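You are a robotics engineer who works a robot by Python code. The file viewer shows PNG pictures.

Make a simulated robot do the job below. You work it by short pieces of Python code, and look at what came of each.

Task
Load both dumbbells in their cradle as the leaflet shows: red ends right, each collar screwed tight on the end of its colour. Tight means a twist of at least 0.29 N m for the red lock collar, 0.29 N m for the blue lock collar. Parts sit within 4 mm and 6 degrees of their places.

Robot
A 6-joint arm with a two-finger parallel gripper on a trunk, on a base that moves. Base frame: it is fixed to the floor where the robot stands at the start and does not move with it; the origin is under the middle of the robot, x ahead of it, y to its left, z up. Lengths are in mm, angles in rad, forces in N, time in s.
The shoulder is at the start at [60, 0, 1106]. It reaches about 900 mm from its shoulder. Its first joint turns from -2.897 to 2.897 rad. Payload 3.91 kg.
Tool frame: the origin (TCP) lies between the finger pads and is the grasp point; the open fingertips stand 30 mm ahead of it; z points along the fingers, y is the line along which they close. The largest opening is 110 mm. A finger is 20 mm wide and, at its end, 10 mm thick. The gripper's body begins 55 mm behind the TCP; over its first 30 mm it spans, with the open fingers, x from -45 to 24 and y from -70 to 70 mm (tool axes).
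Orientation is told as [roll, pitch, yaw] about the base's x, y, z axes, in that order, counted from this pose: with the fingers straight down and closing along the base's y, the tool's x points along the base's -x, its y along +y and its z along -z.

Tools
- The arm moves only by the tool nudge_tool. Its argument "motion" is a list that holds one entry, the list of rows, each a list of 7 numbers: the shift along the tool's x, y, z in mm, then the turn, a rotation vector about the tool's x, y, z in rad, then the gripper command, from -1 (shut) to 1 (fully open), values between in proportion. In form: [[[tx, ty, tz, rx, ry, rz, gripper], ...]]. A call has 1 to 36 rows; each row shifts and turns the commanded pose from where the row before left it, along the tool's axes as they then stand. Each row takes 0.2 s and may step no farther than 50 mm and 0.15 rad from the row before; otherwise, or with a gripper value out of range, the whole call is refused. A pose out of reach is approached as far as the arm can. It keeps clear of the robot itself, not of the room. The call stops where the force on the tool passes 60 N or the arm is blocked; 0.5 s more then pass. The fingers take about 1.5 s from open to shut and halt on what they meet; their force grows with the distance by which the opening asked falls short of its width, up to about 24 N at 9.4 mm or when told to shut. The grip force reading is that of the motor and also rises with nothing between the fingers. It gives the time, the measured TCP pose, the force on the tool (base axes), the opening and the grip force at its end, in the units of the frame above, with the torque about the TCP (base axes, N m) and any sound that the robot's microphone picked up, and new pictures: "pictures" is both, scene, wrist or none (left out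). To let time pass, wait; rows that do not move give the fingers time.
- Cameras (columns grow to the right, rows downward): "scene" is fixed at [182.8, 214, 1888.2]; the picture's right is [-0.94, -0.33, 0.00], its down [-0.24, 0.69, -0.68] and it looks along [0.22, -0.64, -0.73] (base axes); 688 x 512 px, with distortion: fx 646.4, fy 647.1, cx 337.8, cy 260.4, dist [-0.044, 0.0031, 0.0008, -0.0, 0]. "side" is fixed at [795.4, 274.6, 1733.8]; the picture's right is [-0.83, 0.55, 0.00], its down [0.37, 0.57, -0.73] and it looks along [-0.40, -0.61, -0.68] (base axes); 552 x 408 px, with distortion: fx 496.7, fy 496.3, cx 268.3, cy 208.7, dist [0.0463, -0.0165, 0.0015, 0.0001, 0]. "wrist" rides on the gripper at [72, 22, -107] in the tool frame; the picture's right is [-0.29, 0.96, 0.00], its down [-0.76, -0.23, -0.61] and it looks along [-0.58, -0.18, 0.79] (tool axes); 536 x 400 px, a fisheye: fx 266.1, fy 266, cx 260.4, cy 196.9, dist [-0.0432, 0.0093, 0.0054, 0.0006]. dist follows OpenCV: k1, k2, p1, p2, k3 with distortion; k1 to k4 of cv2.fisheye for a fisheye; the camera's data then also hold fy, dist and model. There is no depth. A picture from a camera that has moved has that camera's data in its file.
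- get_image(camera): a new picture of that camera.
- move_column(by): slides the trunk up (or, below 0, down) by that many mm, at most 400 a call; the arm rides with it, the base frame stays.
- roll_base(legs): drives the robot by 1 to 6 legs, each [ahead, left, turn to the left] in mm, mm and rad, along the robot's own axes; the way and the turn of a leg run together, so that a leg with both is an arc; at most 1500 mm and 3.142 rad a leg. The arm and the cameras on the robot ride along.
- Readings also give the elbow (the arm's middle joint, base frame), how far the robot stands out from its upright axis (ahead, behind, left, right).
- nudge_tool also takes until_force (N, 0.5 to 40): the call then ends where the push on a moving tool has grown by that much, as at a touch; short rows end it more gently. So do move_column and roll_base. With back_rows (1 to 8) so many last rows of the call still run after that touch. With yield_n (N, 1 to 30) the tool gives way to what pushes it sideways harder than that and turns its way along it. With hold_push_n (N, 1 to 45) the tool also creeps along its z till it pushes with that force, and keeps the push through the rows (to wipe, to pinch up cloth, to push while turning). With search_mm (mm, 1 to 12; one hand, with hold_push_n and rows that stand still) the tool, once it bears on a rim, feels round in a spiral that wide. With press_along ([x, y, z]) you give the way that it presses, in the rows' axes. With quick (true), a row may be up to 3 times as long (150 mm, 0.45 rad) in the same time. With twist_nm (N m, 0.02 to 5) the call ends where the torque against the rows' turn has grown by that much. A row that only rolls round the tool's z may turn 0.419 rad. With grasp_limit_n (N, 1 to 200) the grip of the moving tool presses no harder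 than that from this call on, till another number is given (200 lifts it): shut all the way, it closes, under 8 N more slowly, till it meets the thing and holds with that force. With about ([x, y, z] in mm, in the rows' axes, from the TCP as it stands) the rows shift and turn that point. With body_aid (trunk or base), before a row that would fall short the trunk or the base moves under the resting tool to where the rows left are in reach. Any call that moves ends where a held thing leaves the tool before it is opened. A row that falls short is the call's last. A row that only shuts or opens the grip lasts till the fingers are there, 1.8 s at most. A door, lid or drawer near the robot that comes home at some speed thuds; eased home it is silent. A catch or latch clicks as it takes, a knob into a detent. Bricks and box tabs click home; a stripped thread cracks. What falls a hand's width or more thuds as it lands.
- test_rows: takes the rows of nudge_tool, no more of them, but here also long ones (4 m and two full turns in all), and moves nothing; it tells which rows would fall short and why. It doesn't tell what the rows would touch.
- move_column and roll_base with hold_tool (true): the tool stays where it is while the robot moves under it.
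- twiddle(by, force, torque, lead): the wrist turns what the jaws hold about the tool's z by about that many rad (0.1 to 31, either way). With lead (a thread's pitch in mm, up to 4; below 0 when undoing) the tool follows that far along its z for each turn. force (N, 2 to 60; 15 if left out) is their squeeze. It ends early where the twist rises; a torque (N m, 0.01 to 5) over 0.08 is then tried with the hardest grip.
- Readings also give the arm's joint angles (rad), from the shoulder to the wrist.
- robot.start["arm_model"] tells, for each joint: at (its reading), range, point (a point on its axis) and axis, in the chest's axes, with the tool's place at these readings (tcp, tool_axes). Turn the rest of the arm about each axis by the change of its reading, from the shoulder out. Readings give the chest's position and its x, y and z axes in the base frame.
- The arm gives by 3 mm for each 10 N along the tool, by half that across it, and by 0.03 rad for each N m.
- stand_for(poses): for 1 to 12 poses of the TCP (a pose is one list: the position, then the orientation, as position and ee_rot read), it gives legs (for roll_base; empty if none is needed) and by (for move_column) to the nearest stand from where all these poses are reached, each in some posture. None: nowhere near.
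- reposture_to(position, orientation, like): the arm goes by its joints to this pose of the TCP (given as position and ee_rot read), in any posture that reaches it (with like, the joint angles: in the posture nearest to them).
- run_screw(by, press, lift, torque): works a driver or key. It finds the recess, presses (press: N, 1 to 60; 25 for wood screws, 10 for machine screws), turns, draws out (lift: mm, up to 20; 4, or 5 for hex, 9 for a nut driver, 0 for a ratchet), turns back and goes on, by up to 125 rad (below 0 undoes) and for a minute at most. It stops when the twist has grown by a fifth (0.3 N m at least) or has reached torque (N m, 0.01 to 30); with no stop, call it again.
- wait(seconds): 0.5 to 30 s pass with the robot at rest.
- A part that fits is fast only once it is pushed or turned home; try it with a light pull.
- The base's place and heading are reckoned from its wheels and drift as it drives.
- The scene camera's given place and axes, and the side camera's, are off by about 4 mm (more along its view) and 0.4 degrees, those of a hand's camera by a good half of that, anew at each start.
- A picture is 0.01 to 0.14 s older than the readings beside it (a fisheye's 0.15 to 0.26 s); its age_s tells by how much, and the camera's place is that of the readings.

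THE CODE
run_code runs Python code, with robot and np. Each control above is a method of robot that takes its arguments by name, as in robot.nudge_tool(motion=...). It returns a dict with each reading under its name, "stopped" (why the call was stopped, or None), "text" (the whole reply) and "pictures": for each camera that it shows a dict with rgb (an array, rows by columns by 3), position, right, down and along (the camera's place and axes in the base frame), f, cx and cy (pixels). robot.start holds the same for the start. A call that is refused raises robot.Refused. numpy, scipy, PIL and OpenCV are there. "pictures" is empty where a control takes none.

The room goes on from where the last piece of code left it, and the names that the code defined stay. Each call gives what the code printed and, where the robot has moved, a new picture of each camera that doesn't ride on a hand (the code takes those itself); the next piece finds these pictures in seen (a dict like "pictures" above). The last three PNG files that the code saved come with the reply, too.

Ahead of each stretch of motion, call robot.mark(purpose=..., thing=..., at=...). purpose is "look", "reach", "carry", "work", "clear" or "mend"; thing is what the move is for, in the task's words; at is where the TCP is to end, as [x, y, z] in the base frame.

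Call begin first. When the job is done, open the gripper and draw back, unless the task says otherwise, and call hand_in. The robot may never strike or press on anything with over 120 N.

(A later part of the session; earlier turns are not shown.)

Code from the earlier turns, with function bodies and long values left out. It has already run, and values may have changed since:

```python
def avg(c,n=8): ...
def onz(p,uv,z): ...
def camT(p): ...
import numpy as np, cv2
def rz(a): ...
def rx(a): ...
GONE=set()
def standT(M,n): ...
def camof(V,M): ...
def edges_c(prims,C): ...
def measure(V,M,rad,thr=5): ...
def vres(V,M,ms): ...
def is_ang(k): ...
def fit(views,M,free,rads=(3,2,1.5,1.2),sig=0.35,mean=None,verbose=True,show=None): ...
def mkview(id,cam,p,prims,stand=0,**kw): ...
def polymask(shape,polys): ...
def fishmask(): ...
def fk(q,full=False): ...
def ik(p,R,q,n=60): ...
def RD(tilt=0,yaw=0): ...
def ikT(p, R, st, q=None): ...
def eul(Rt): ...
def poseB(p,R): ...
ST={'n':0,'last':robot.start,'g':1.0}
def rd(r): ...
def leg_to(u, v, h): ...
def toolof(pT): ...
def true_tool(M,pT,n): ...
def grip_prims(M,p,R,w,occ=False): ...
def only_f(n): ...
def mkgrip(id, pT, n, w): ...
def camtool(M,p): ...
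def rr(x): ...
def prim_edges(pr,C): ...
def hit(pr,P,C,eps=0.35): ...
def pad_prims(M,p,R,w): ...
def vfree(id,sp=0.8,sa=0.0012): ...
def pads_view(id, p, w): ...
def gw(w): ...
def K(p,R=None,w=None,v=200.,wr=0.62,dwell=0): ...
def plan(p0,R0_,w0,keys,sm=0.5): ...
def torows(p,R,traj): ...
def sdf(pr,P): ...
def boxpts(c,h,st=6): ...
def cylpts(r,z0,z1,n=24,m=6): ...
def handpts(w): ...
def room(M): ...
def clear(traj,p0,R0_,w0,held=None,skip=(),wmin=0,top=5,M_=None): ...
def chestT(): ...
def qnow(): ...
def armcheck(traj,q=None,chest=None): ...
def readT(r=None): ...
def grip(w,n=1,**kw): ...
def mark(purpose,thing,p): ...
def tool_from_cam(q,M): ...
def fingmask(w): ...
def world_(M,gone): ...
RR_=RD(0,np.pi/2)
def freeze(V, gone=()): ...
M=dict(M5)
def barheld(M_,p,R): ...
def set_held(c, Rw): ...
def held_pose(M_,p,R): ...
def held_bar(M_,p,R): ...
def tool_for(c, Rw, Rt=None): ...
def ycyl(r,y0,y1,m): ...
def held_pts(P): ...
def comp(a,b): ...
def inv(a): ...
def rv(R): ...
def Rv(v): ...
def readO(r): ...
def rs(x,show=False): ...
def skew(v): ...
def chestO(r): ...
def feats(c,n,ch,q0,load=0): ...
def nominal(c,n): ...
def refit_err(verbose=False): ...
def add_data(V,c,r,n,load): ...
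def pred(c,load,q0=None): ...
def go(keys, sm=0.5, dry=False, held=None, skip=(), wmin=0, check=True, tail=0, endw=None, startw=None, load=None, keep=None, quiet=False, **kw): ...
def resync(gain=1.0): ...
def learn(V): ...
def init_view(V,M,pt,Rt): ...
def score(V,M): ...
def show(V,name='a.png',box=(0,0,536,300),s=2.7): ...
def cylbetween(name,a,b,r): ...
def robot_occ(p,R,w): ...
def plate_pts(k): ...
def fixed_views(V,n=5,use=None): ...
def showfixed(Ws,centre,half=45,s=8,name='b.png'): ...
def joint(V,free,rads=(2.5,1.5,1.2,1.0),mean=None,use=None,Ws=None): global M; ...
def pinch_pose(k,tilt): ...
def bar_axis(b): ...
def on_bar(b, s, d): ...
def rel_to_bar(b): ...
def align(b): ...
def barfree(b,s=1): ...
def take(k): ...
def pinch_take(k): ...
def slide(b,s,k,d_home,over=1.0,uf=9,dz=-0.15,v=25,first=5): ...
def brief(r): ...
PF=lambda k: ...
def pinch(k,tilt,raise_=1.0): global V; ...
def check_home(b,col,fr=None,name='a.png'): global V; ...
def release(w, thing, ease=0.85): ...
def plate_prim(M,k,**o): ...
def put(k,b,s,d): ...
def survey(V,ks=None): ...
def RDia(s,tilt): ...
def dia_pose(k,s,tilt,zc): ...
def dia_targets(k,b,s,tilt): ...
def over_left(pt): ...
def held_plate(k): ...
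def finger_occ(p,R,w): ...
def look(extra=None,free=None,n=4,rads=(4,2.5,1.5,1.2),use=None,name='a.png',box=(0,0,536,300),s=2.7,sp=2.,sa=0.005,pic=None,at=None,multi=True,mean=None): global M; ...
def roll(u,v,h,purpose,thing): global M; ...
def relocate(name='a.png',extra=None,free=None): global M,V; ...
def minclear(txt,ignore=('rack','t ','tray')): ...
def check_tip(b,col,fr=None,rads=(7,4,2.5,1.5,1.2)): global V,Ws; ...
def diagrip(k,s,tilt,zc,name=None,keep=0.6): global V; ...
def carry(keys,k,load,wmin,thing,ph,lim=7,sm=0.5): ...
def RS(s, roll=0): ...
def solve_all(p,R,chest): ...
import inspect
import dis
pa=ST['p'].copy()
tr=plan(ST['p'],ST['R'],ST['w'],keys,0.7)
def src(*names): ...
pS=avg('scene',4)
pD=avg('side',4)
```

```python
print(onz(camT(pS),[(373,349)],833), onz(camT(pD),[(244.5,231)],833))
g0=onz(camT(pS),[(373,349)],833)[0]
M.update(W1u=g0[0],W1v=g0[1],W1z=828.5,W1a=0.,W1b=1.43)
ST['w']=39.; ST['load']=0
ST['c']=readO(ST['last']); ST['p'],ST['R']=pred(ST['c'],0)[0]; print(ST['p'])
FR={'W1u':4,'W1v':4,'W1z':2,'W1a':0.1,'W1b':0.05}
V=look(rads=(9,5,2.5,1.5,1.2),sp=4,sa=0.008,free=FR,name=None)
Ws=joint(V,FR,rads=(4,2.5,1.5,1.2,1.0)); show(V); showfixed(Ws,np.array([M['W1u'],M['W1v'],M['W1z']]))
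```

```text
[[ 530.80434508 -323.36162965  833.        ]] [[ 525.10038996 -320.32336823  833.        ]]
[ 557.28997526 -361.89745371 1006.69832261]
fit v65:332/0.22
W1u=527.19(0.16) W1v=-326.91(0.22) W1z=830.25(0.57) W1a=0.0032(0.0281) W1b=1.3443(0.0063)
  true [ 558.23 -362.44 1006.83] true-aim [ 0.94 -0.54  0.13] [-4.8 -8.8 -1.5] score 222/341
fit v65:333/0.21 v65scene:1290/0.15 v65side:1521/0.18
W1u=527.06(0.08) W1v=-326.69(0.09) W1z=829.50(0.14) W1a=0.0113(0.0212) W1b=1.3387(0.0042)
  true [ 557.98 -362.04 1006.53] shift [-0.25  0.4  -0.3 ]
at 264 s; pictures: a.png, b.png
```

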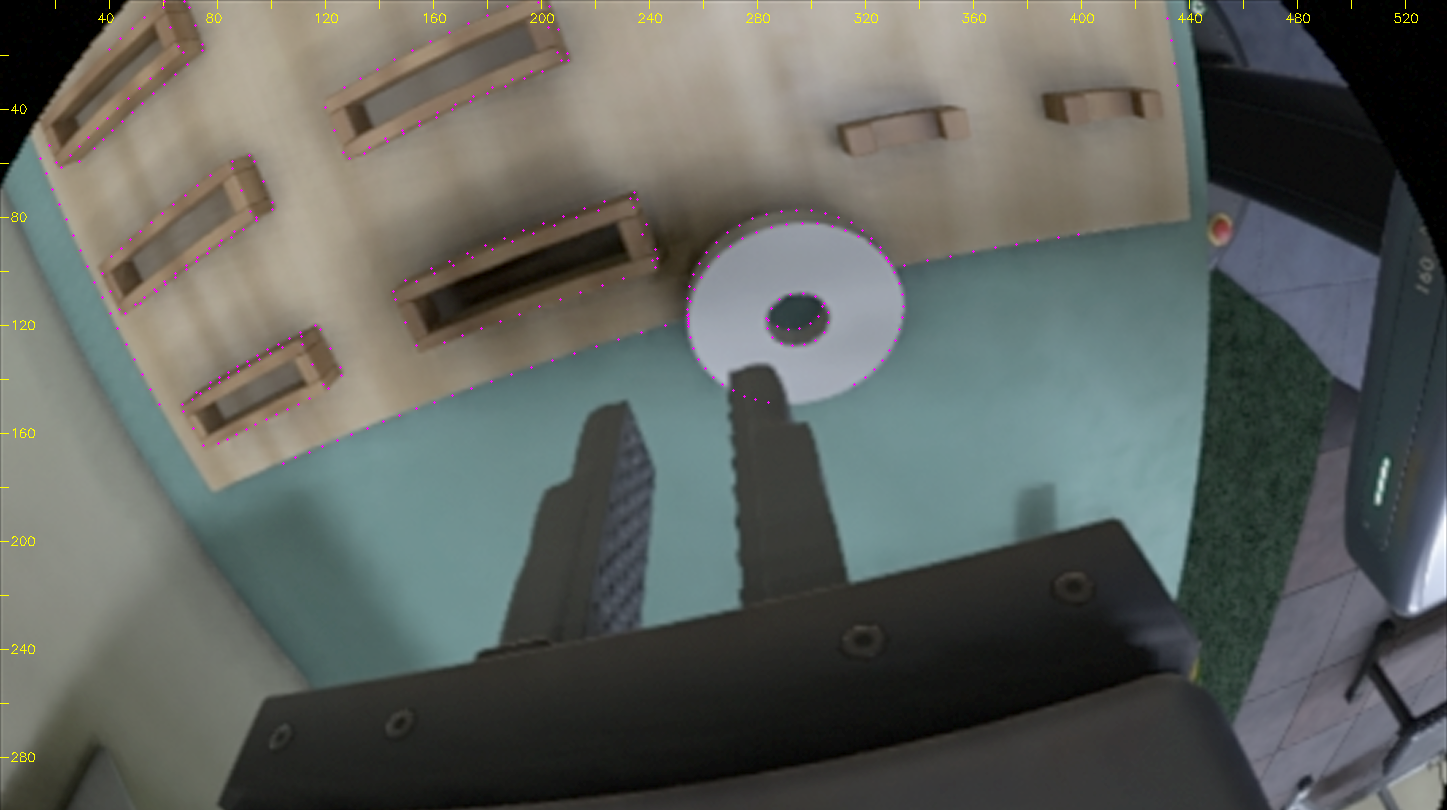

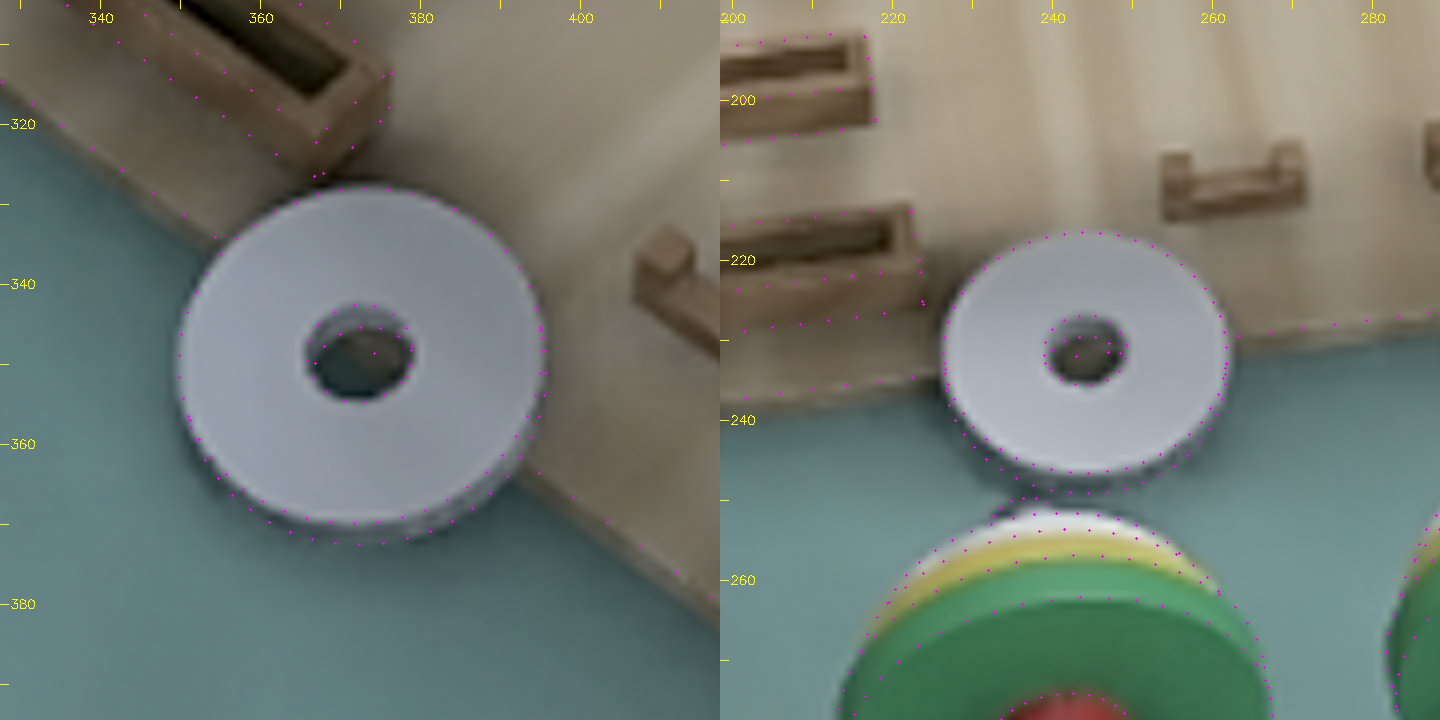

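```python
learn(V)
for t in tr[:12]: print((t[0]-pa).round(1))
print({k_:round(M[k_],1) for k_ in M if k_[:2] in('G1','W1','Y1') or k_[0] in 'kt' or k_ in('RG','RY','RW','rh','bL')})
for j in robot.start['arm_model']['joints'] if 'joints' in robot.start['arm_model'] else robot.start['arm_model'].items(): print(j)
print(room(M))
```

```text
[0.  0.  2.1]
[0.  0.  7.5]
[-0.   0.  16.2]
[-2.   2.8 30. ]
[-6.9  9.9 47.5]
[-15.   21.4  68. ]
[-27.   39.2  88.5]
[-41.6  61.5 105.4]
[-58.   87.5 118. ]
[-76.1 116.8 126.5]
[-94.7 147.  134. ]
[-113.2  177.1  141.5]
{'tu0': np.float64(326.6), 'tu1': np.float64(869.4), 'tv0': np.float64(-879.0), 'tv1': np.float64(-334.3), 'tz': np.float64(824.2), 'tyaw': 0.0, 'tth': 8.0, 'RG': np.float64(57.9), 'RY': np.float64(51.8), 'RW': np.float64(45.0), 'tG': np.float64(14.7), 'tY': np.float64(14.0), 'tW': np.float64(12.8), 'rh': np.float64(13.1), 'kwG': np.float64(53.9), 'kwY': np.float64(51.3), 'kwW': np.float64(47.6), 'kdG': np.float64(15.0), 'kdY': np.float64(14.7), 'kdW': np.float64(14.5), 'kh': np.float64(18.6), 'bL': np.float64(151.7), 'G1u': np.float64(561.4), 'G1v': np.float64(-124.7), 'G1z': np.float64(898.1), 'G1a': np.float64(-0.0), 'G1b': np.float64(-0.0), 'G1ku': np.float64(629.1), 'G1kv': np.float64(-379.7), 'W1u': np.float64(527.1), 'W1v': np.float64(-326.7), 'W1z': np.float64(829.5), 'W1a': np.float64(0.0), 'W1b': np.float64(1.3), 'W1ku': np.float64(629.2), 'W1kv': np.float64(-471.0), 'Y1u': np.float64(626.2), 'Y1v': np.float64(-561.6), 'Y1z': np.float64(876.9), 'Y1a': np.float64(-0.0), 'Y1b': np.float64(-0.0), 'Y1ku': np.float64(629.2), 'Y1kv': np.float64(-561.9), 'G1d': np.float64(78.3), 'Y1d': np.float64(93.0)}
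('at', [-0.27751, 0.3255, 0.0, 1.49138, 0.0, 1.3247, 0.27751])
('range', [[-2.86234, 2.86234], [-1.46608, 2.05949], [0.0, 0.0], [0.03491, 2.6529], [-2.86234, 2.86234], [-2.00713, 2.00713], [-3.00197, 3.00197]])
('point', [[60.8, 0.5, -171.2], [61.0, 0.6, -5.6], [94.7, 10.2, 97.9], [145.9, 24.9, 348.8], [239.1, 51.4, 293.5], [452.2, 112.1, 237.6], [452.1, 112.1, 167.6]])
('axis', [[-0.0009, -0.0005, -1.0], [-0.274, 0.9617, -0.0003], [0.0, 0.0, 0.0], [-0.274, 0.9617, -0.0003], [0.9325, 0.2657, -0.2445], [-0.2741, 0.9617, -0.0003], [-0.0009, -0.0006, -1.0]])
('slides', [False, False, False, False, False, False, False])
('tcp', [452.0, 112.0, 32.6])
('tool_axes', [[-1.0, 0.0, 0.0009], [0.0, 1.0, -0.0006], [-0.0009, -0.0006, -1.0]])
[('box', 'table', array([ 617.        , -327.5       ,  801.22258136]), array([[1., 0., 0.],
       [0., 1., 0.],
       [0., 0., 1.]]), (np.float64(313.0), np.float64(572.5), np.float64(15.0)), {}), ('box', 'wallR', array([ 480., -924., 1100.]), array([[1., 0., 0.],
       [0., 1., 0.],
       [0., 0., 1.]]), (np.float64(480.0), np.float64(26.0), np.float64(1100.0)), {}), ('box', 'wallB', array([ 941.,  -25., 1100.]), array([[1., 0., 0.],
       [0., 1., 0.],
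       [0., 0., 1.]]), (np.float64(19.0), np.float64(925.0), np.float64(1100.0)), {}), ('box', 'shelf', array([ 826.  ,  -86.75, 1058.5 ]), array([[1., 0., 0.],
       [0., 1., 0.],
       [0., 0., 1.]]), (np.float64(104.0), np.float64(231.75), np.float64(9.5)), {}), ('box', 'leaflet', array([ 841.,  -92., 1185.]), array([[ 0.86159062,  0.        ,  0.50760378],
       [ 0.        ,  1.        ,  0.        ],
       [-0.50760378,  0.        ,  0.86159062]]), (32, 216, 155), {}), ('box', 'bracket', array([ 865.,  -91., 1005.]), array([[1., 0., 0.],
       [0., 1., 0.],
       [0., 0., 1.]]), (np.float64(65.0), np.float64(231.0), np.float64(45.0)), {})]
at 264 s; pictures: none, as the robot has not moved
```

```python
cP=np.array([M['W1u'],M['W1v'],M['W1z']]); RP=rz(0.0)@rx(M['W1b']); tW=M['tW']
def slant(th,m=0.3,e=1.5):
    th=np.radians(th); Rb=rx(th-np.pi/2)@RR_; n=Rb.T@[0,1,0]; d=Rb.T@[0,0,-1.]
    return Rb,np.array([10,0,30.])+n*(tW/2-m)-d*e
ch=chestT(); q0=qnow(); print(q0)
for th in (15,25,35,45,55):
    Rb,hc=slant(th); Rp=RP@Rb; pp=cP-Rp@hc
    o=[]
    for nm,(p_,R_) in dict(pick=(pp,Rp),tip=(on_bar('B2',1,185)-Rb@hc,Rb),home=(on_bar('B2',1,106)-Rb@hc,Rb)).items():
        S_=solve_all(p_,R_,ch); S_=[q for q in S_ if q[4]>0]
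        o.append((nm,p_.round(0),[q.round(2) for q in S_]))
    print(th,hc.round(1)); [print('   ',x) for x in o]
```

```text
[ 0.15   0.646  1.494 -0.017  1.011 -1.709]
15 [ 9.9  0.  23.7]
    ('pick', array([ 527., -318.,  854.]), [array([ 0.08,  0.9 ,  1.67,  0.04,  0.58, -1.68])])
    ('tip', array([412., 163., 896.]), [])
    ('home', array([412.,  84., 896.]), [])
25 [ 8.8  0.  23.8]
    ('pick', array([ 527., -323.,  855.]), [array([ 0.18,  0.91,  1.65,  0.32,  0.65, -2.01])])
    ('tip', array([412., 163., 902.]), [])
    ('home', array([412.,  84., 902.]), [])
35 [ 7.7  0.  24.1]
    ('pick', array([ 527., -328.,  855.]), [array([ 0.27,  0.95,  1.61,  0.53,  0.76, -2.25])])
    ('tip', array([412., 162., 907.]), [])
    ('home', array([412.,  83., 907.]), [array([-1.05,  1.35,  0.76, -0.44,  1.91, -0.47])])
45 [ 6.8  0.  24.6]
    ('pick', array([ 527., -334.,  854.]), [array([ 0.35,  1.  ,  1.56,  0.67,  0.9 , -2.42])])
    ('tip', array([412., 160., 912.]), [array([-1.09,  1.45,  0.41, -0.36,  1.99, -0.5 ])])
    ('home', array([412.,  81., 912.]), [array([-1.03,  1.23,  0.9 , -0.37,  1.72, -0.46])])
55 [ 5.9  0.  25.3]
    ('pick', array([ 527., -339.,  852.]), [array([ 0.42,  1.08,  1.5 ,  0.76,  1.06, -2.54])])
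    ('tip', array([412., 157., 917.]), [array([-1.07,  1.3 ,  0.65, -0.28,  1.75, -0.47])])
    ('home', array([412.,  78., 917.]), [array([-1.  ,  1.12,  1.05, -0.31,  1.52, -0.46])])
at 264 s; pictures: none, as the robot has not moved
```

```python
RB55,hc=slant(55,m=-1.5,e=3); Rp=RP@RB55; pp=cP-Rp@hc; print(hc,pp)
_room0=room
def room(M_):
    o=_room0(M_)
    for u_ in (375,466):
        for v_ in (-395,-618): o.append(('box','supp',np.array([u_,v_,835.]),np.eye(3),(26,9,12),{}))
    return o
hv=pp+[0,-8,36]
keys=[K((hv[0]+8,hv[1]-8,hv[2]+40),rx(-0.1)@Rp,w=104,v=110),K(hv,Rp,v=80)]
go(keys,dry=True)
go(keys+[K(pp,v=50)],dry=True)
```

```text
[5.25560103e+00 2.90510650e-16 2.30156123e+01] [ 527.05572464 -338.07269103  850.18426061]
11 rows; fing/W1 20.7@10 fing/rack 32.8@10 fing/tray 32.9@10 fing/table 40.9@10 fing/supp 45.9@10 body/supp 63.6@10 body/rack 68.1@10
   ikerr 0.0 qmin [ 0.17  0.64  1.51  0.01  0.99 -2.49] qmax [ 0.43  1.    1.53  0.73  1.11 -1.73] maxstep 0.13 arm:{}
   every row is in reach
14 rows; fing/tray 4.8@13 fing/table 4.9@13 fing/W1 6.9@13 fing/rack 14.9@13 body/supp 27.6@13 fing/supp 27.9@13 body/rack 31.8@13
   ikerr 0.0 qmin [ 0.17  0.64  1.5   0.01  0.99 -2.54] qmax [ 0.43  1.08  1.53  0.77  1.11 -1.74] maxstep 0.14 arm:{}
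   every row is in reach
at 264 s; pictures: scene, side
```

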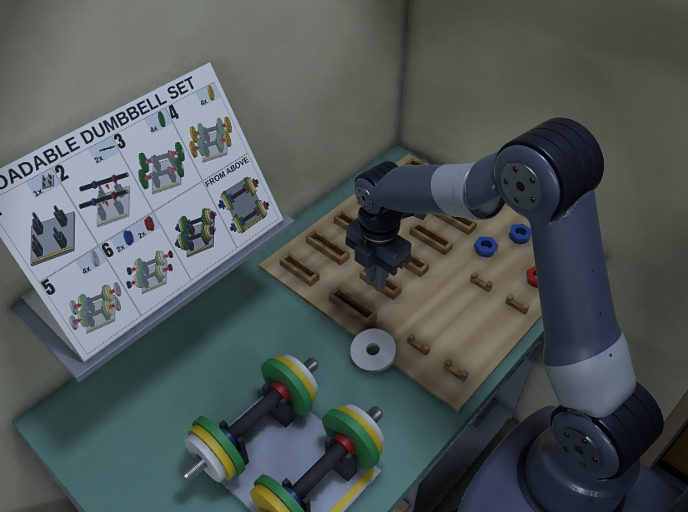

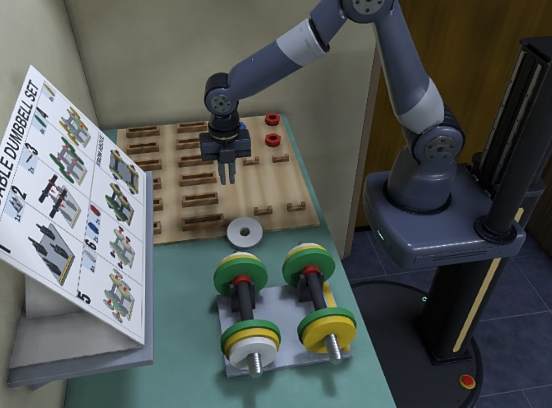

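```python
mark('mend','fallen white plate',pp)
r=go(keys,check=False,load=0); assert not r['stopped']
FR={'W1u':0.7,'W1v':0.7,'W1z':0.5,'W1a':0.03,'W1b':0.01}
V=look(free=FR,name=None); Ws=joint(V,FR); show(V); showfixed(Ws,cP); learn(V)
```

```text
t=267.1 F=[ 0.2 -0.2 -1.2] Mo=[-0.01  0.03  0.03] w=103.7 gf=0.0 q [0.422, 1.002, 0.0, 1.503, 0.731, 1.112, -2.484]
  aim [ 527.1 -346.1  886.2] read-cmd [ 1.9  0.7 -0.8] [ 2.2 -7.7  2.2]
fit v66:319/0.35
W1u=526.22(0.15) W1v=-326.71(0.25) W1z=830.14(0.16) W1a=-0.0131(0.0070) W1b=1.3389(0.0016)
  true [ 528.15 -349.19  886.35] true-aim [ 1.09 -3.11  0.17] [ 4.  -1.7  1.6] score 180/340
fit v66:307/0.31 v66scene:1380/0.15 v66side:1514/0.17
W1u=526.73(0.08) W1v=-326.39(0.08) W1z=829.97(0.07) W1a=-0.0201(0.0067) W1b=1.3394(0.0013)
  true [ 528.61 -349.09  886.25] shift [ 0.47  0.09 -0.1 ]
at 267 s; pictures: scene, side, a.png, b.png
```

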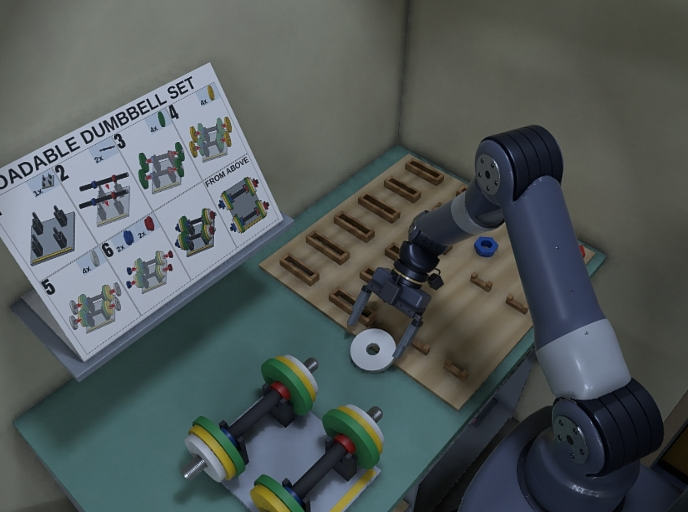

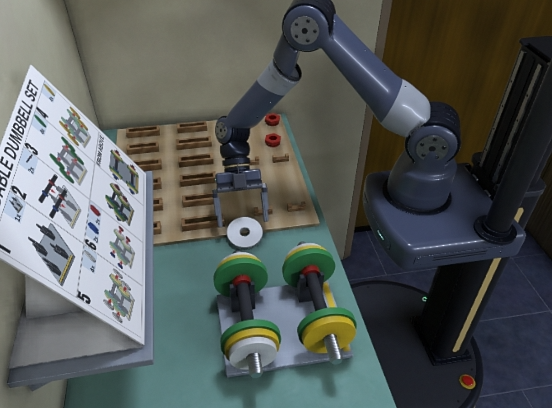

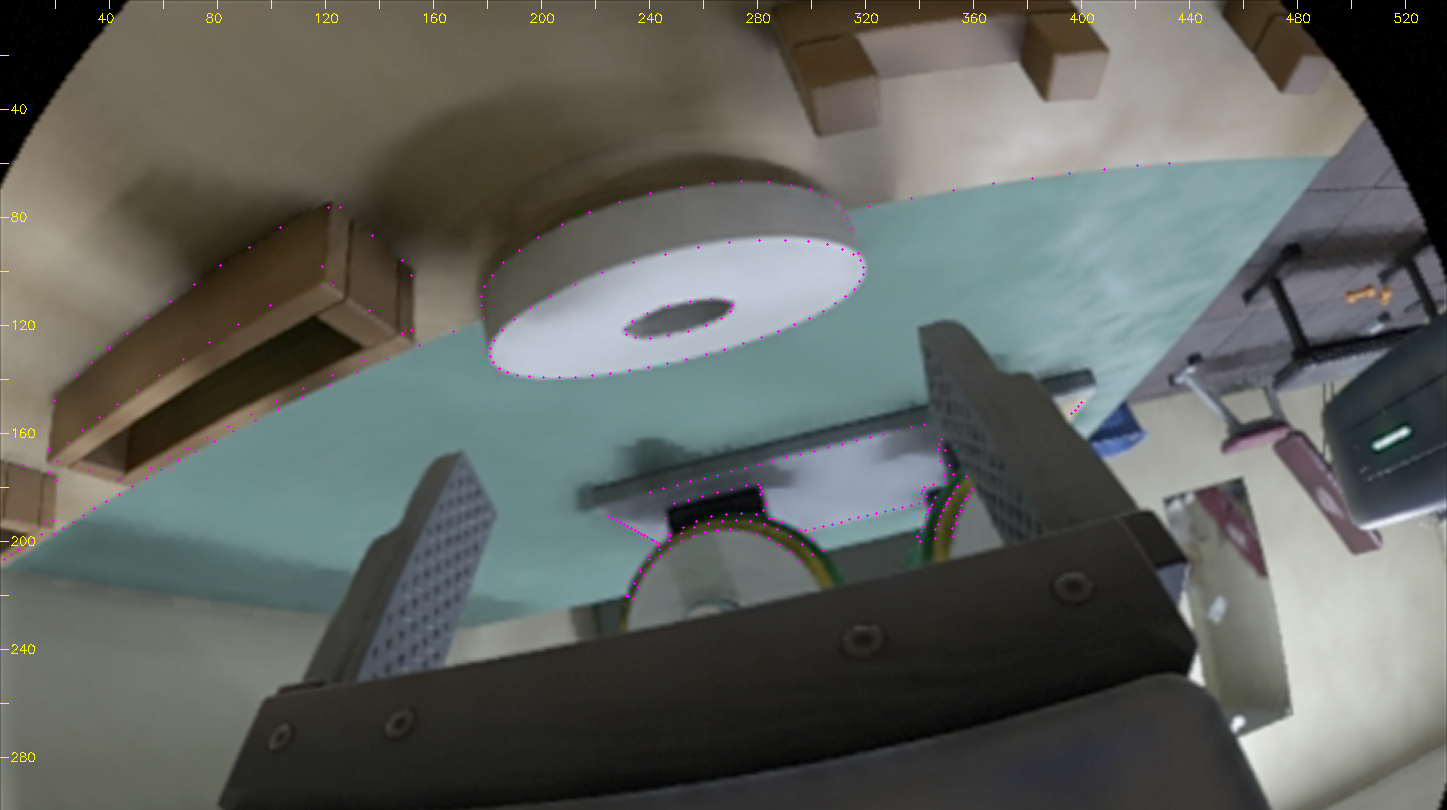

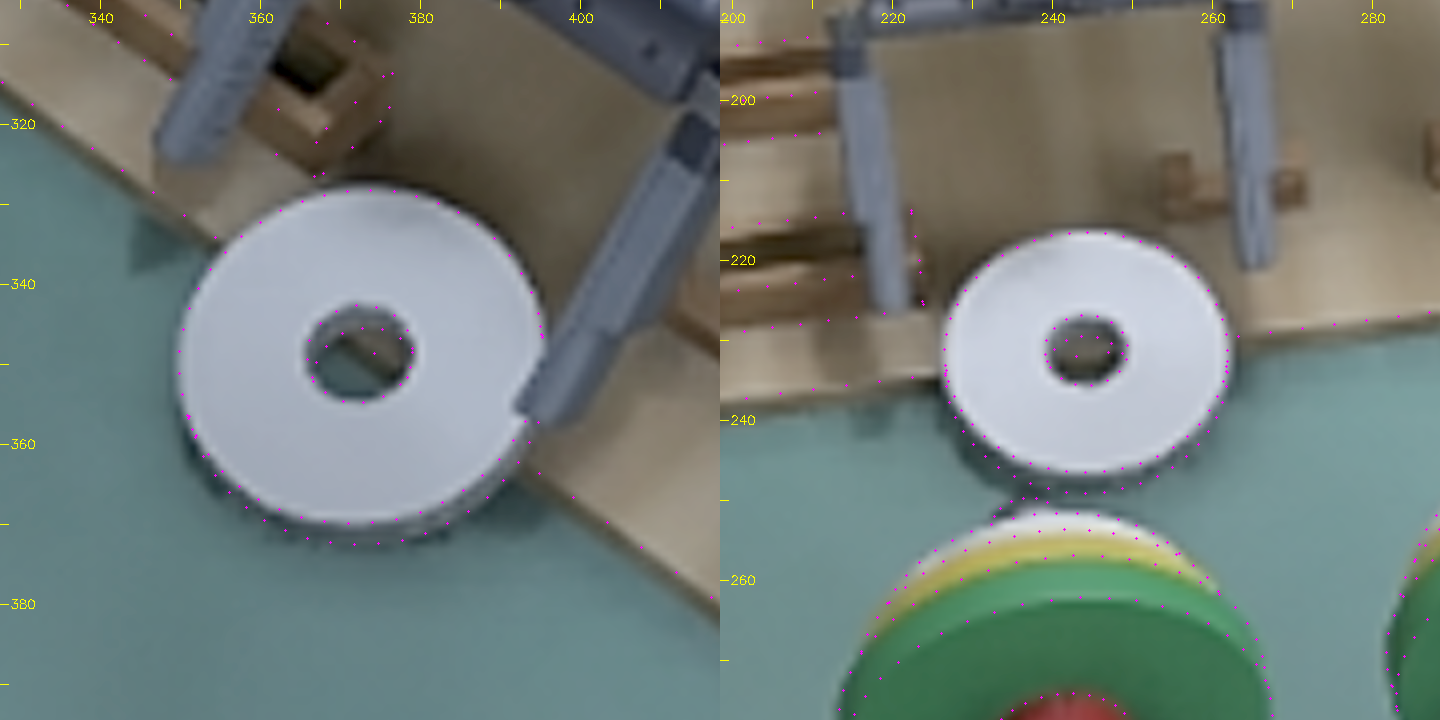

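```python
cP=np.array([M['W1u'],M['W1v'],M['W1z']]); RP=rx(M['W1b']); Rp=RP@RB55; pp=cP-Rp@hc; print(pp)
r=go([K(pp+[0,0,12],Rp,v=55),K(pp,v=35)],sm=0.3,keep=0.8,check=False); assert not r['stopped']
V=look(free={'W1u':0.3,'W1v':0.3,'W1z':0.3},name='a.png'); learn(V)
print('plate in tool',(ST['R'].T@(np.array([M['W1u'],M['W1v'],M['W1z']])-ST['p'])).round(2),hc)
```

```text
[ 526.72611857 -337.78773449  850.63876942]
t=268.6 F=[-0.1 -0.2  0.2] Mo=[ 0.02 -0.02  0.  ] w=103.7 gf=0.0 q [0.403, 1.075, 0.0, 1.506, 0.77, 1.044, -2.524]
  aim [ 526.7 -337.8  850.6] read-cmd [-0.6 -0.5 -1.2] [ 2.4 -2.3 -1.3]
fit v67:193/0.39
W1u=527.10(0.17) W1v=-326.73(0.19) W1z=829.48(0.10)
  true [ 527.33 -338.57  851.34] true-aim [ 0.61 -0.78  0.7 ] [ 4.1  9.8 -1.4] score 100/207
plate in tool [ 5.82  0.03 24.17] [5.25560103e+00 2.90510650e-16 2.30156123e+01]
at 269 s; pictures: scene, side, a.png
```

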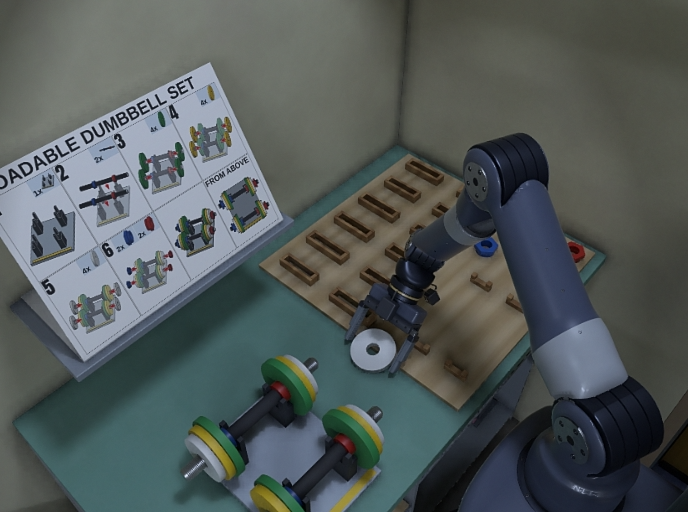

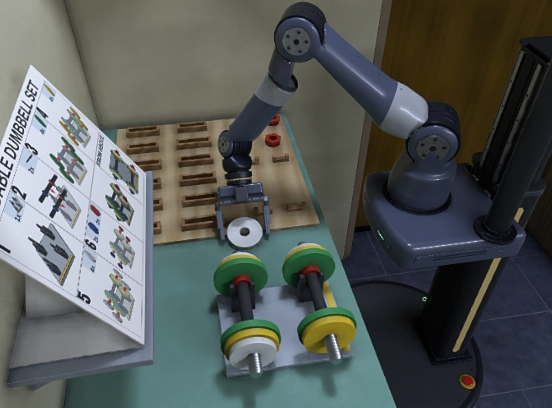

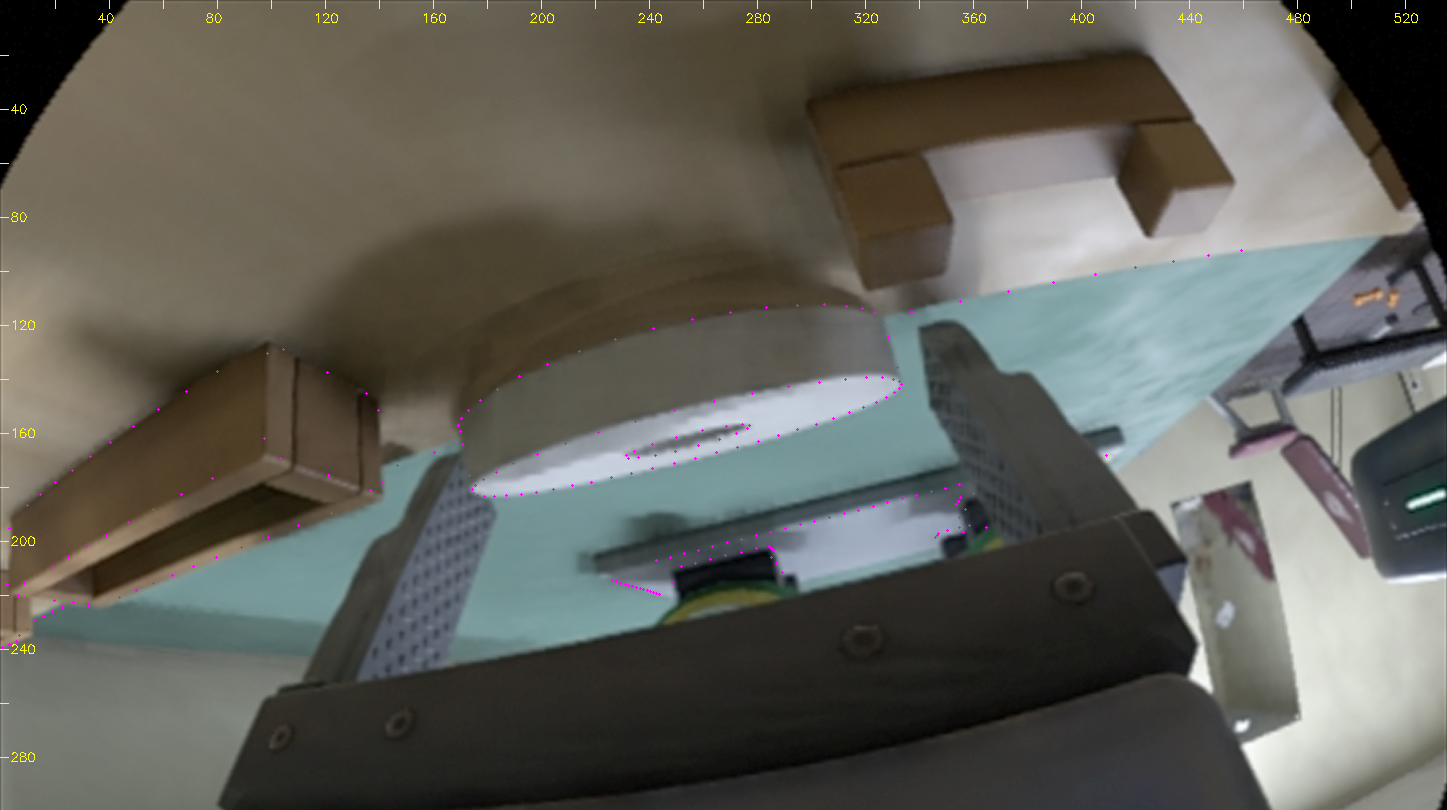

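```python
tgt=ST['p']+ST['R']@[0.3,0,2.6]
r=go([K(tgt,v=20)],sm=0.1,keep=1,check=False,endw=0); assert not r['stopped']
FR={'W1u':0.7,'W1v':0.4,'W1z':0.4,'W1b':0.02,'W1a':0.02}
V=look(free=FR,name=None,multi=False); Ws=joint(V,FR); show(V); showfixed(Ws,cP); learn(V)
set_held((M['W1u'],M['W1v'],M['W1z']),rz(M['W1a'])@rx(M['W1b'])); GONE.add('W1')
print(ST['hR'].round(3))
```

```text
t=270.0 F=[2.3 0.8 2.4] Mo=[-0.02  0.12  0.11] w=87.8 gf=23.5 q [0.401, 1.079, 0.0, 1.506, 0.775, 1.04, -2.529]
  aim [ 527.3 -337.1  849.2] read-cmd [ 0.5  0.6 -1.2] [ 4.4 -4.6 -4.2]
fit v68:177/0.27
W1u=527.59(0.20) W1v=-326.54(0.24) W1z=829.37(0.11) W1b=1.3461(0.0011) W1a=-0.0368(0.0057)
  true [ 527.81 -336.14  847.46] true-aim [ 0.49  0.91 -1.74] [ 4.4  3.  10.1] score 105/191
fit v68:176/0.26 v68scene:1331/0.15 v68side:1477/0.18
W1u=527.16(0.11) W1v=-326.66(0.09) W1z=829.44(0.06) W1b=1.3455(0.0011) W1a=-0.0368(0.0055)
  true [ 527.55 -336.36  847.58] shift [-0.25 -0.22  0.11]
in hand [ 4.99  0.07 19.96]
[[ 0.025 -0.82   0.572]
 [-0.999  0.002  0.047]
 [-0.04  -0.572 -0.819]]
at 270 s; pictures: scene, side, a.png, b.png
```

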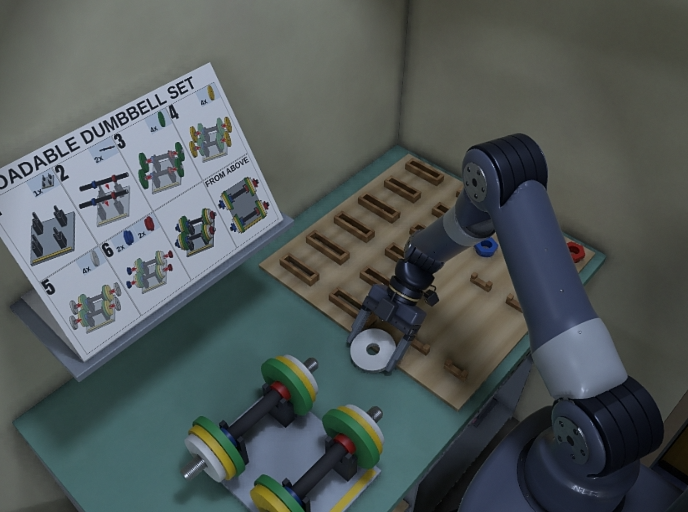

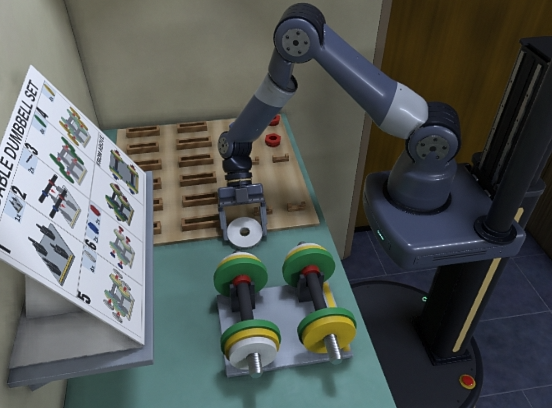

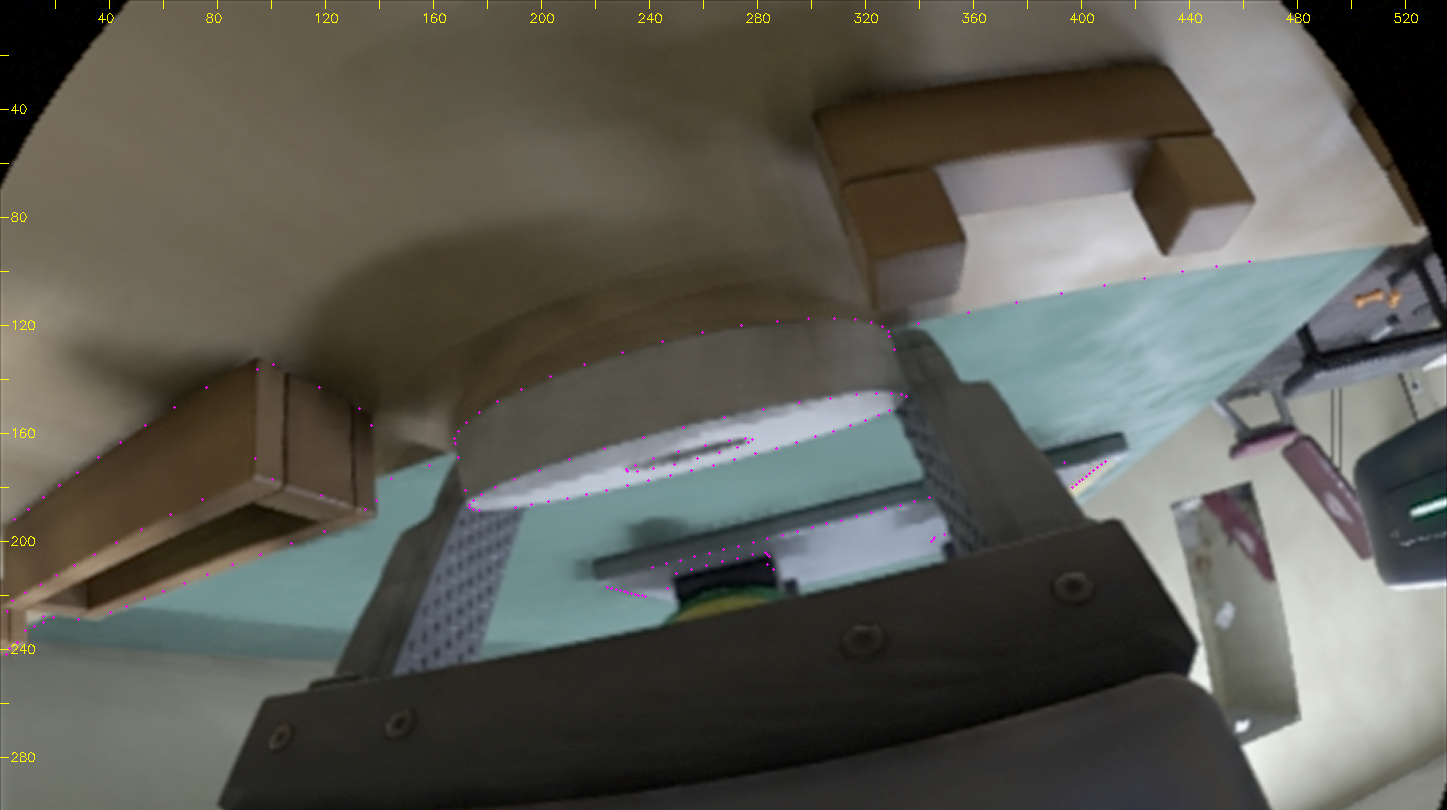

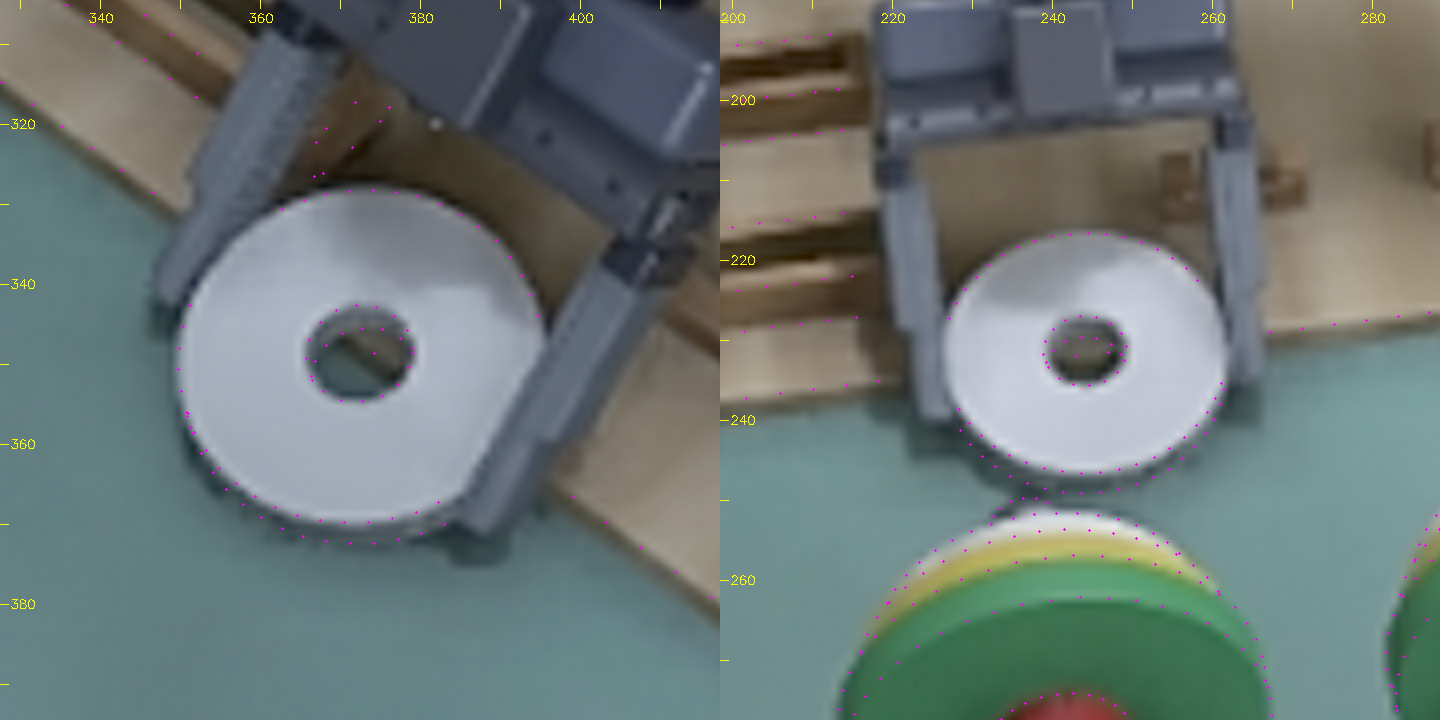

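```python
k='W1'; b='B2'; s=1
M['dR']=0.1; M['drh']=-0.2
hpos=lambda: np.array([M['hx'],M['hy'],M['hz']])
c0,Rw0=held_pose(M,ST['p'],ST['R']); Ra=ST['R'].copy()
def KC(c,R,**kw): return K(np.array(c,float)-R@hpos(),R,**kw)
Rt=bar_axis(b)[1]@RB55
a_=(Rt@ST['hR'])[:,1]; y_=bar_axis(b)[1][:,1]; Rt=Rv(np.cross(a_*np.sign(a_@y_),y_))@Rt
dR_=rv(Rt@Ra.T); print(dR_)
keys=[KC(c0+[0,0,22],Ra,v=35),KC(c0+[-10,8,62],Rv(0.4*dR_)@Ra,v=60,wr=0.42),KC((495,-290,945),Rt,v=70,wr=0.42)]
tr=plan(ST['p'],ST['R'],ST['w'],keys,0.7); hp=held_pts(plate_pts('W'))
print(len(tr),clear(tr[2:],*tr[1][:2],ST['w'],hp,(),88,top=12)); print(armcheck(tr))
```

```text
[-1.34325884 -0.01143229 -0.00576708]
23 fing/tray 10.0@0 fing/table 10.6@0 fing/rack 20.0@0 held/table 20.9@3 held/supp 23.6@0 held/rack 24.4@3 held/tray 27.6@3 fing/supp 33.2@0 body/supp 33.8@0 body/rack 36.8@0 body/tray 38.2@0 body/table 46.2@0
ikerr 0.0 qmin [-0.32  0.68  1.49 -0.67  0.72 -2.53] qmax [ 0.41  1.09  1.74  0.76  1.08 -0.79] maxstep 0.14 arm:{}
at 270 s; pictures: none, as the robot has not moved
```

```python
mark('mend','fallen white plate',keys[-1]['p'] if isinstance(keys[-1],dict) else tr[-1][0])
r=go(keys,sm=0.7,check=False,load=5); assert not r['stopped']
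HS={'hx':2,'hz':2,'hy':0.3,'hha':0.01,'hhb':0.03,'dR':0.3}
print(hpos())
V=look(extra=held_plate('W'),free=HS,sp=3,rads=(7,4,2.5,1.5,1.2),name=None)
Ws=joint(V,HS); show(V); showfixed(Ws,held_pose(M,ST['p'],ST['R'])[0]); learn(V)
```

```text
t=275.0 F=[-0.2 -0.2 -5.6] Mo=[ 0.09  0.   -0.01] w=87.8 gf=23.7 q [-0.321, 0.728, 0.0, 1.714, -0.684, 1.042, -0.782]
  aim [ 495.2 -274.5  958.5] read-cmd [ 0.6 -1.1 -1.8] [ 0.1 -4.7  1.3]
[ 4.99170626  0.07122746 19.9556313 ]
fit v69:485/0.13
hx=3.97(0.23) hz=21.77(0.41) hy=-0.51(0.10) hha=-0.0016(0.0010) hhb=-0.0004(0.0008) dR=0.63(0.18)
  true [ 495.07 -276.31  956.59] true-aim [-0.13 -1.79 -1.95] [ 1.  -5.8  2. ] score 382/495
fit v69:485/0.13 v69scene:1229/0.16 v69side:1535/0.18
hx=4.61(0.15) hz=20.62(0.28) hy=-0.30(0.08) hha=-0.0015(0.0010) hhb=-0.0008(0.0008) dR=0.25(0.12)
  true [ 495.04 -276.34  956.6 ] shift [-0.03 -0.03  0.  ]
at 275 s; pictures: scene, side, a.png, b.png
```

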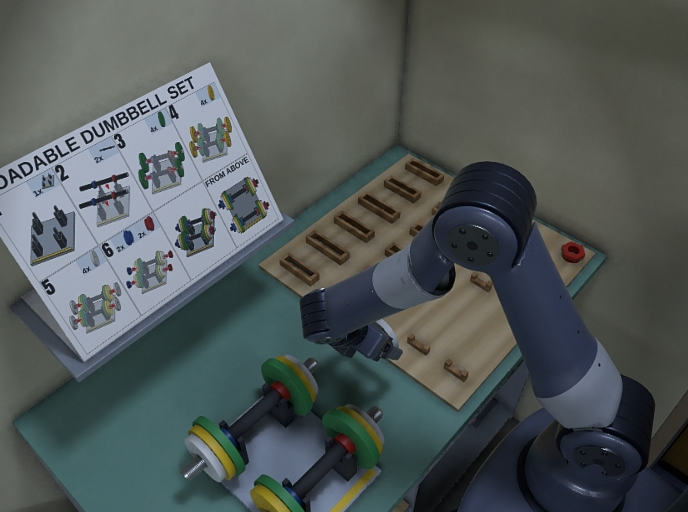

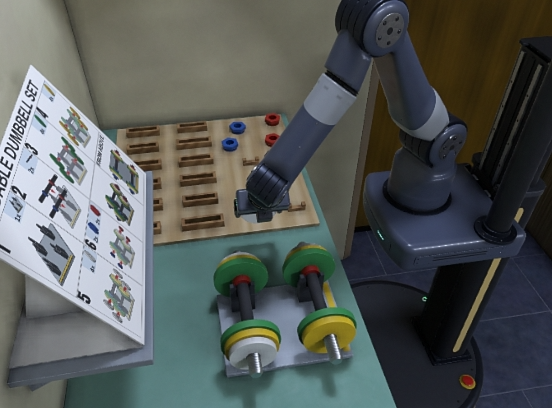

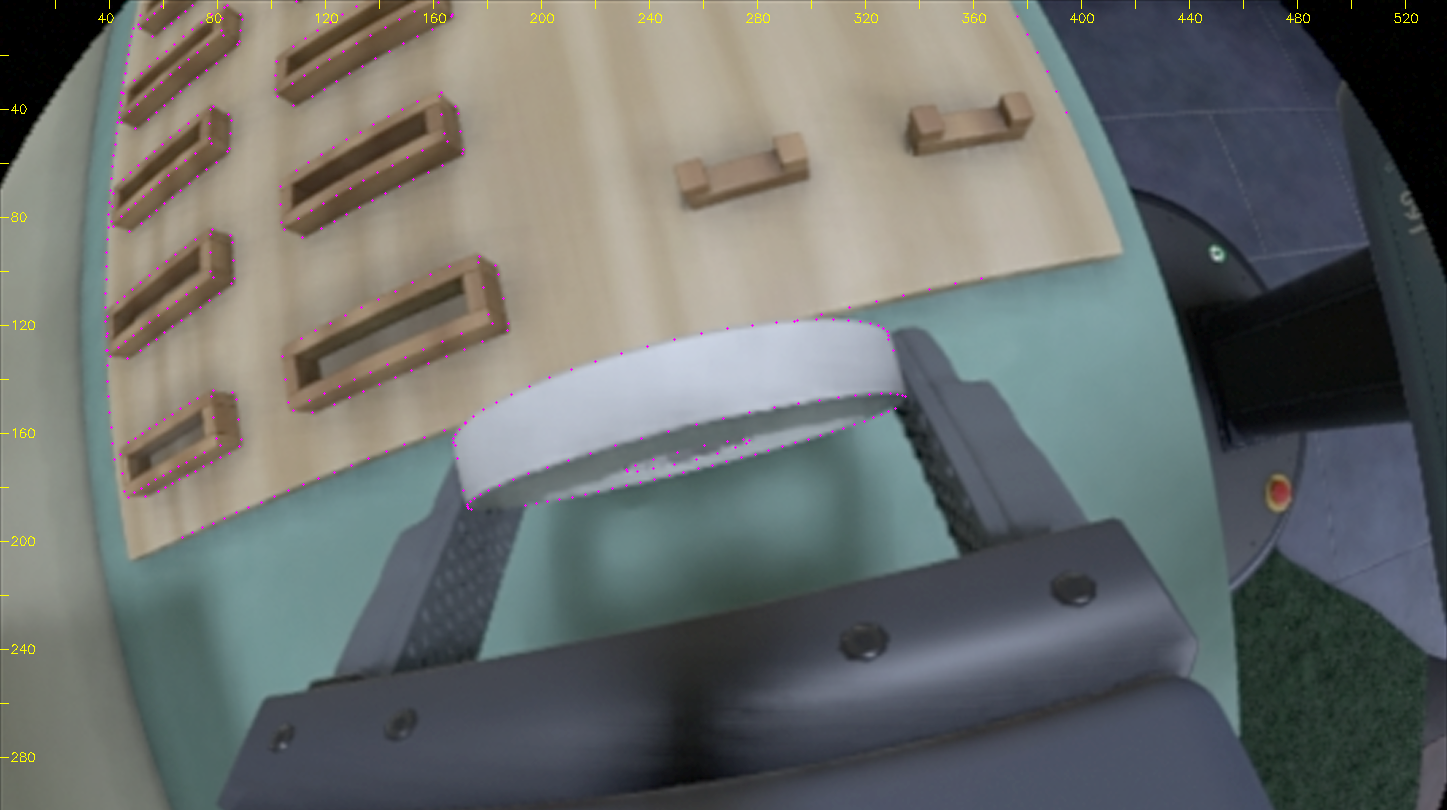

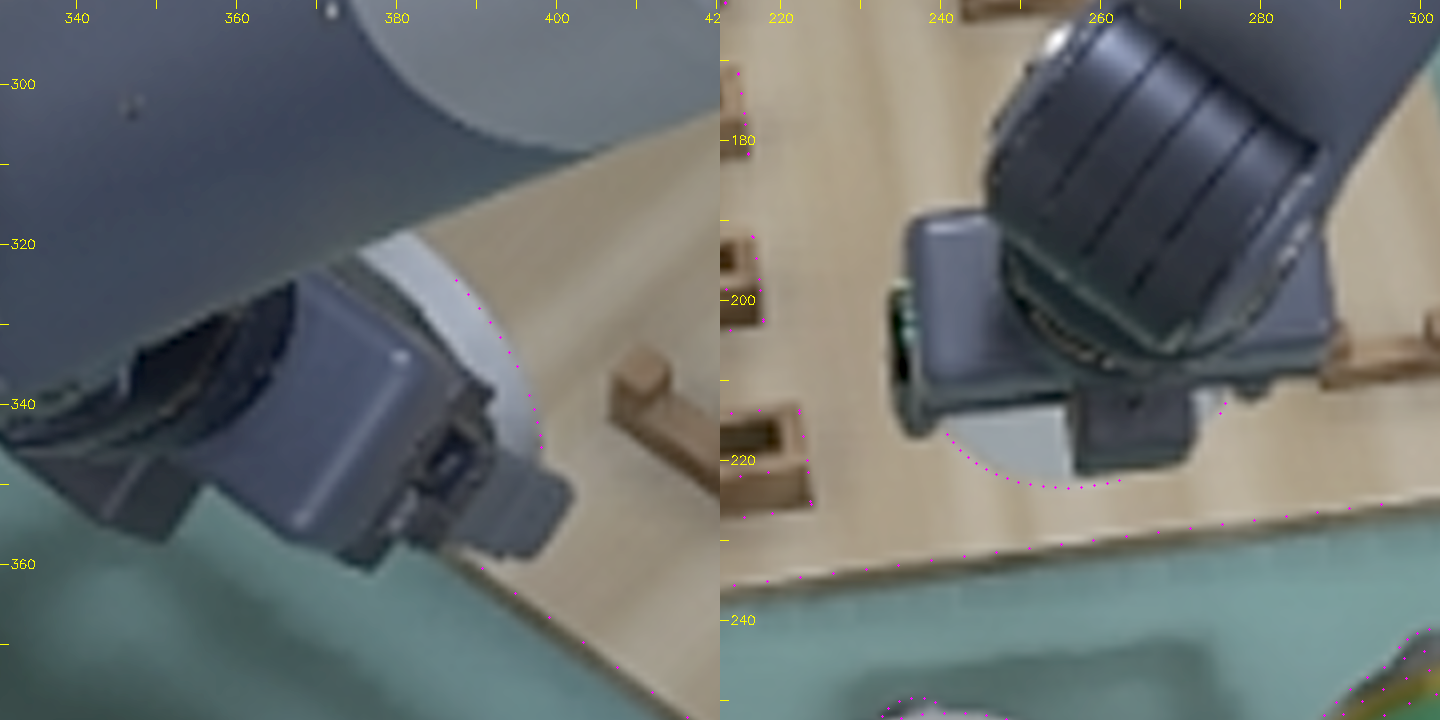

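```python
M.update(hx=4.8,hy=-0.15,hz=20.3,dR=0.15)
Rt=align(b); ct=on_bar(b,1,M['bL']+tW/2+8)
keys=[KC((480,-235,1012),Rt,v=95),KC((452,-120,1026),Rt,v=140),KC((418,55,1022),Rt,v=140),KC(ct+[0,20,62],Rt,v=120),KC(ct+[0,19,0],Rt,v=85),KC(ct,Rt,v=40)]
tr=plan(ST['p'],ST['R'],ST['w'],keys,0.7); hp=held_pts(plate_pts('W'))
txt=clear(tr[2:],*tr[1][:2],ST['w'],hp,(),88,top=12); print(len(tr),txt); print(armcheck(tr))
go(keys,sm=0.7,dry=True,load=5,wmin=88)
```

```text
30 held/B2t 9.6@27 held/B2e 12.2@27 held/G3 15.9@15 held/Y2 17.0@16 held/G2 29.7@9 fing/B2e 32.9@27 fing/B2t 35.1@27 held/Y4 36.2@8 held/table 38.3@25 fing/G2 50.1@8 fing/G3 51.6@15 fing/Y2 54.1@16
ikerr 0.0 qmin [-1.06  0.6   0.68 -0.68  1.05 -0.81] qmax [-0.32  1.27  1.72 -0.28  1.79 -0.46] maxstep 0.08 arm:{}
30 rows; fing/B2e 32.9@29 fing/B2t 35.1@29 fing/G2 50.1@10 fing/G3 51.6@17 fing/Y2 54.1@18 fing/Y4 54.8@9 fing/W2 60.0@8
   ikerr 0.0 qmin [-1.06  0.6   0.68 -0.68  1.05 -0.81] qmax [-0.32  1.27  1.72 -0.28  1.79 -0.46] maxstep 0.08 arm:{}
   every row is in reach
at 275 s; pictures: scene, side
```

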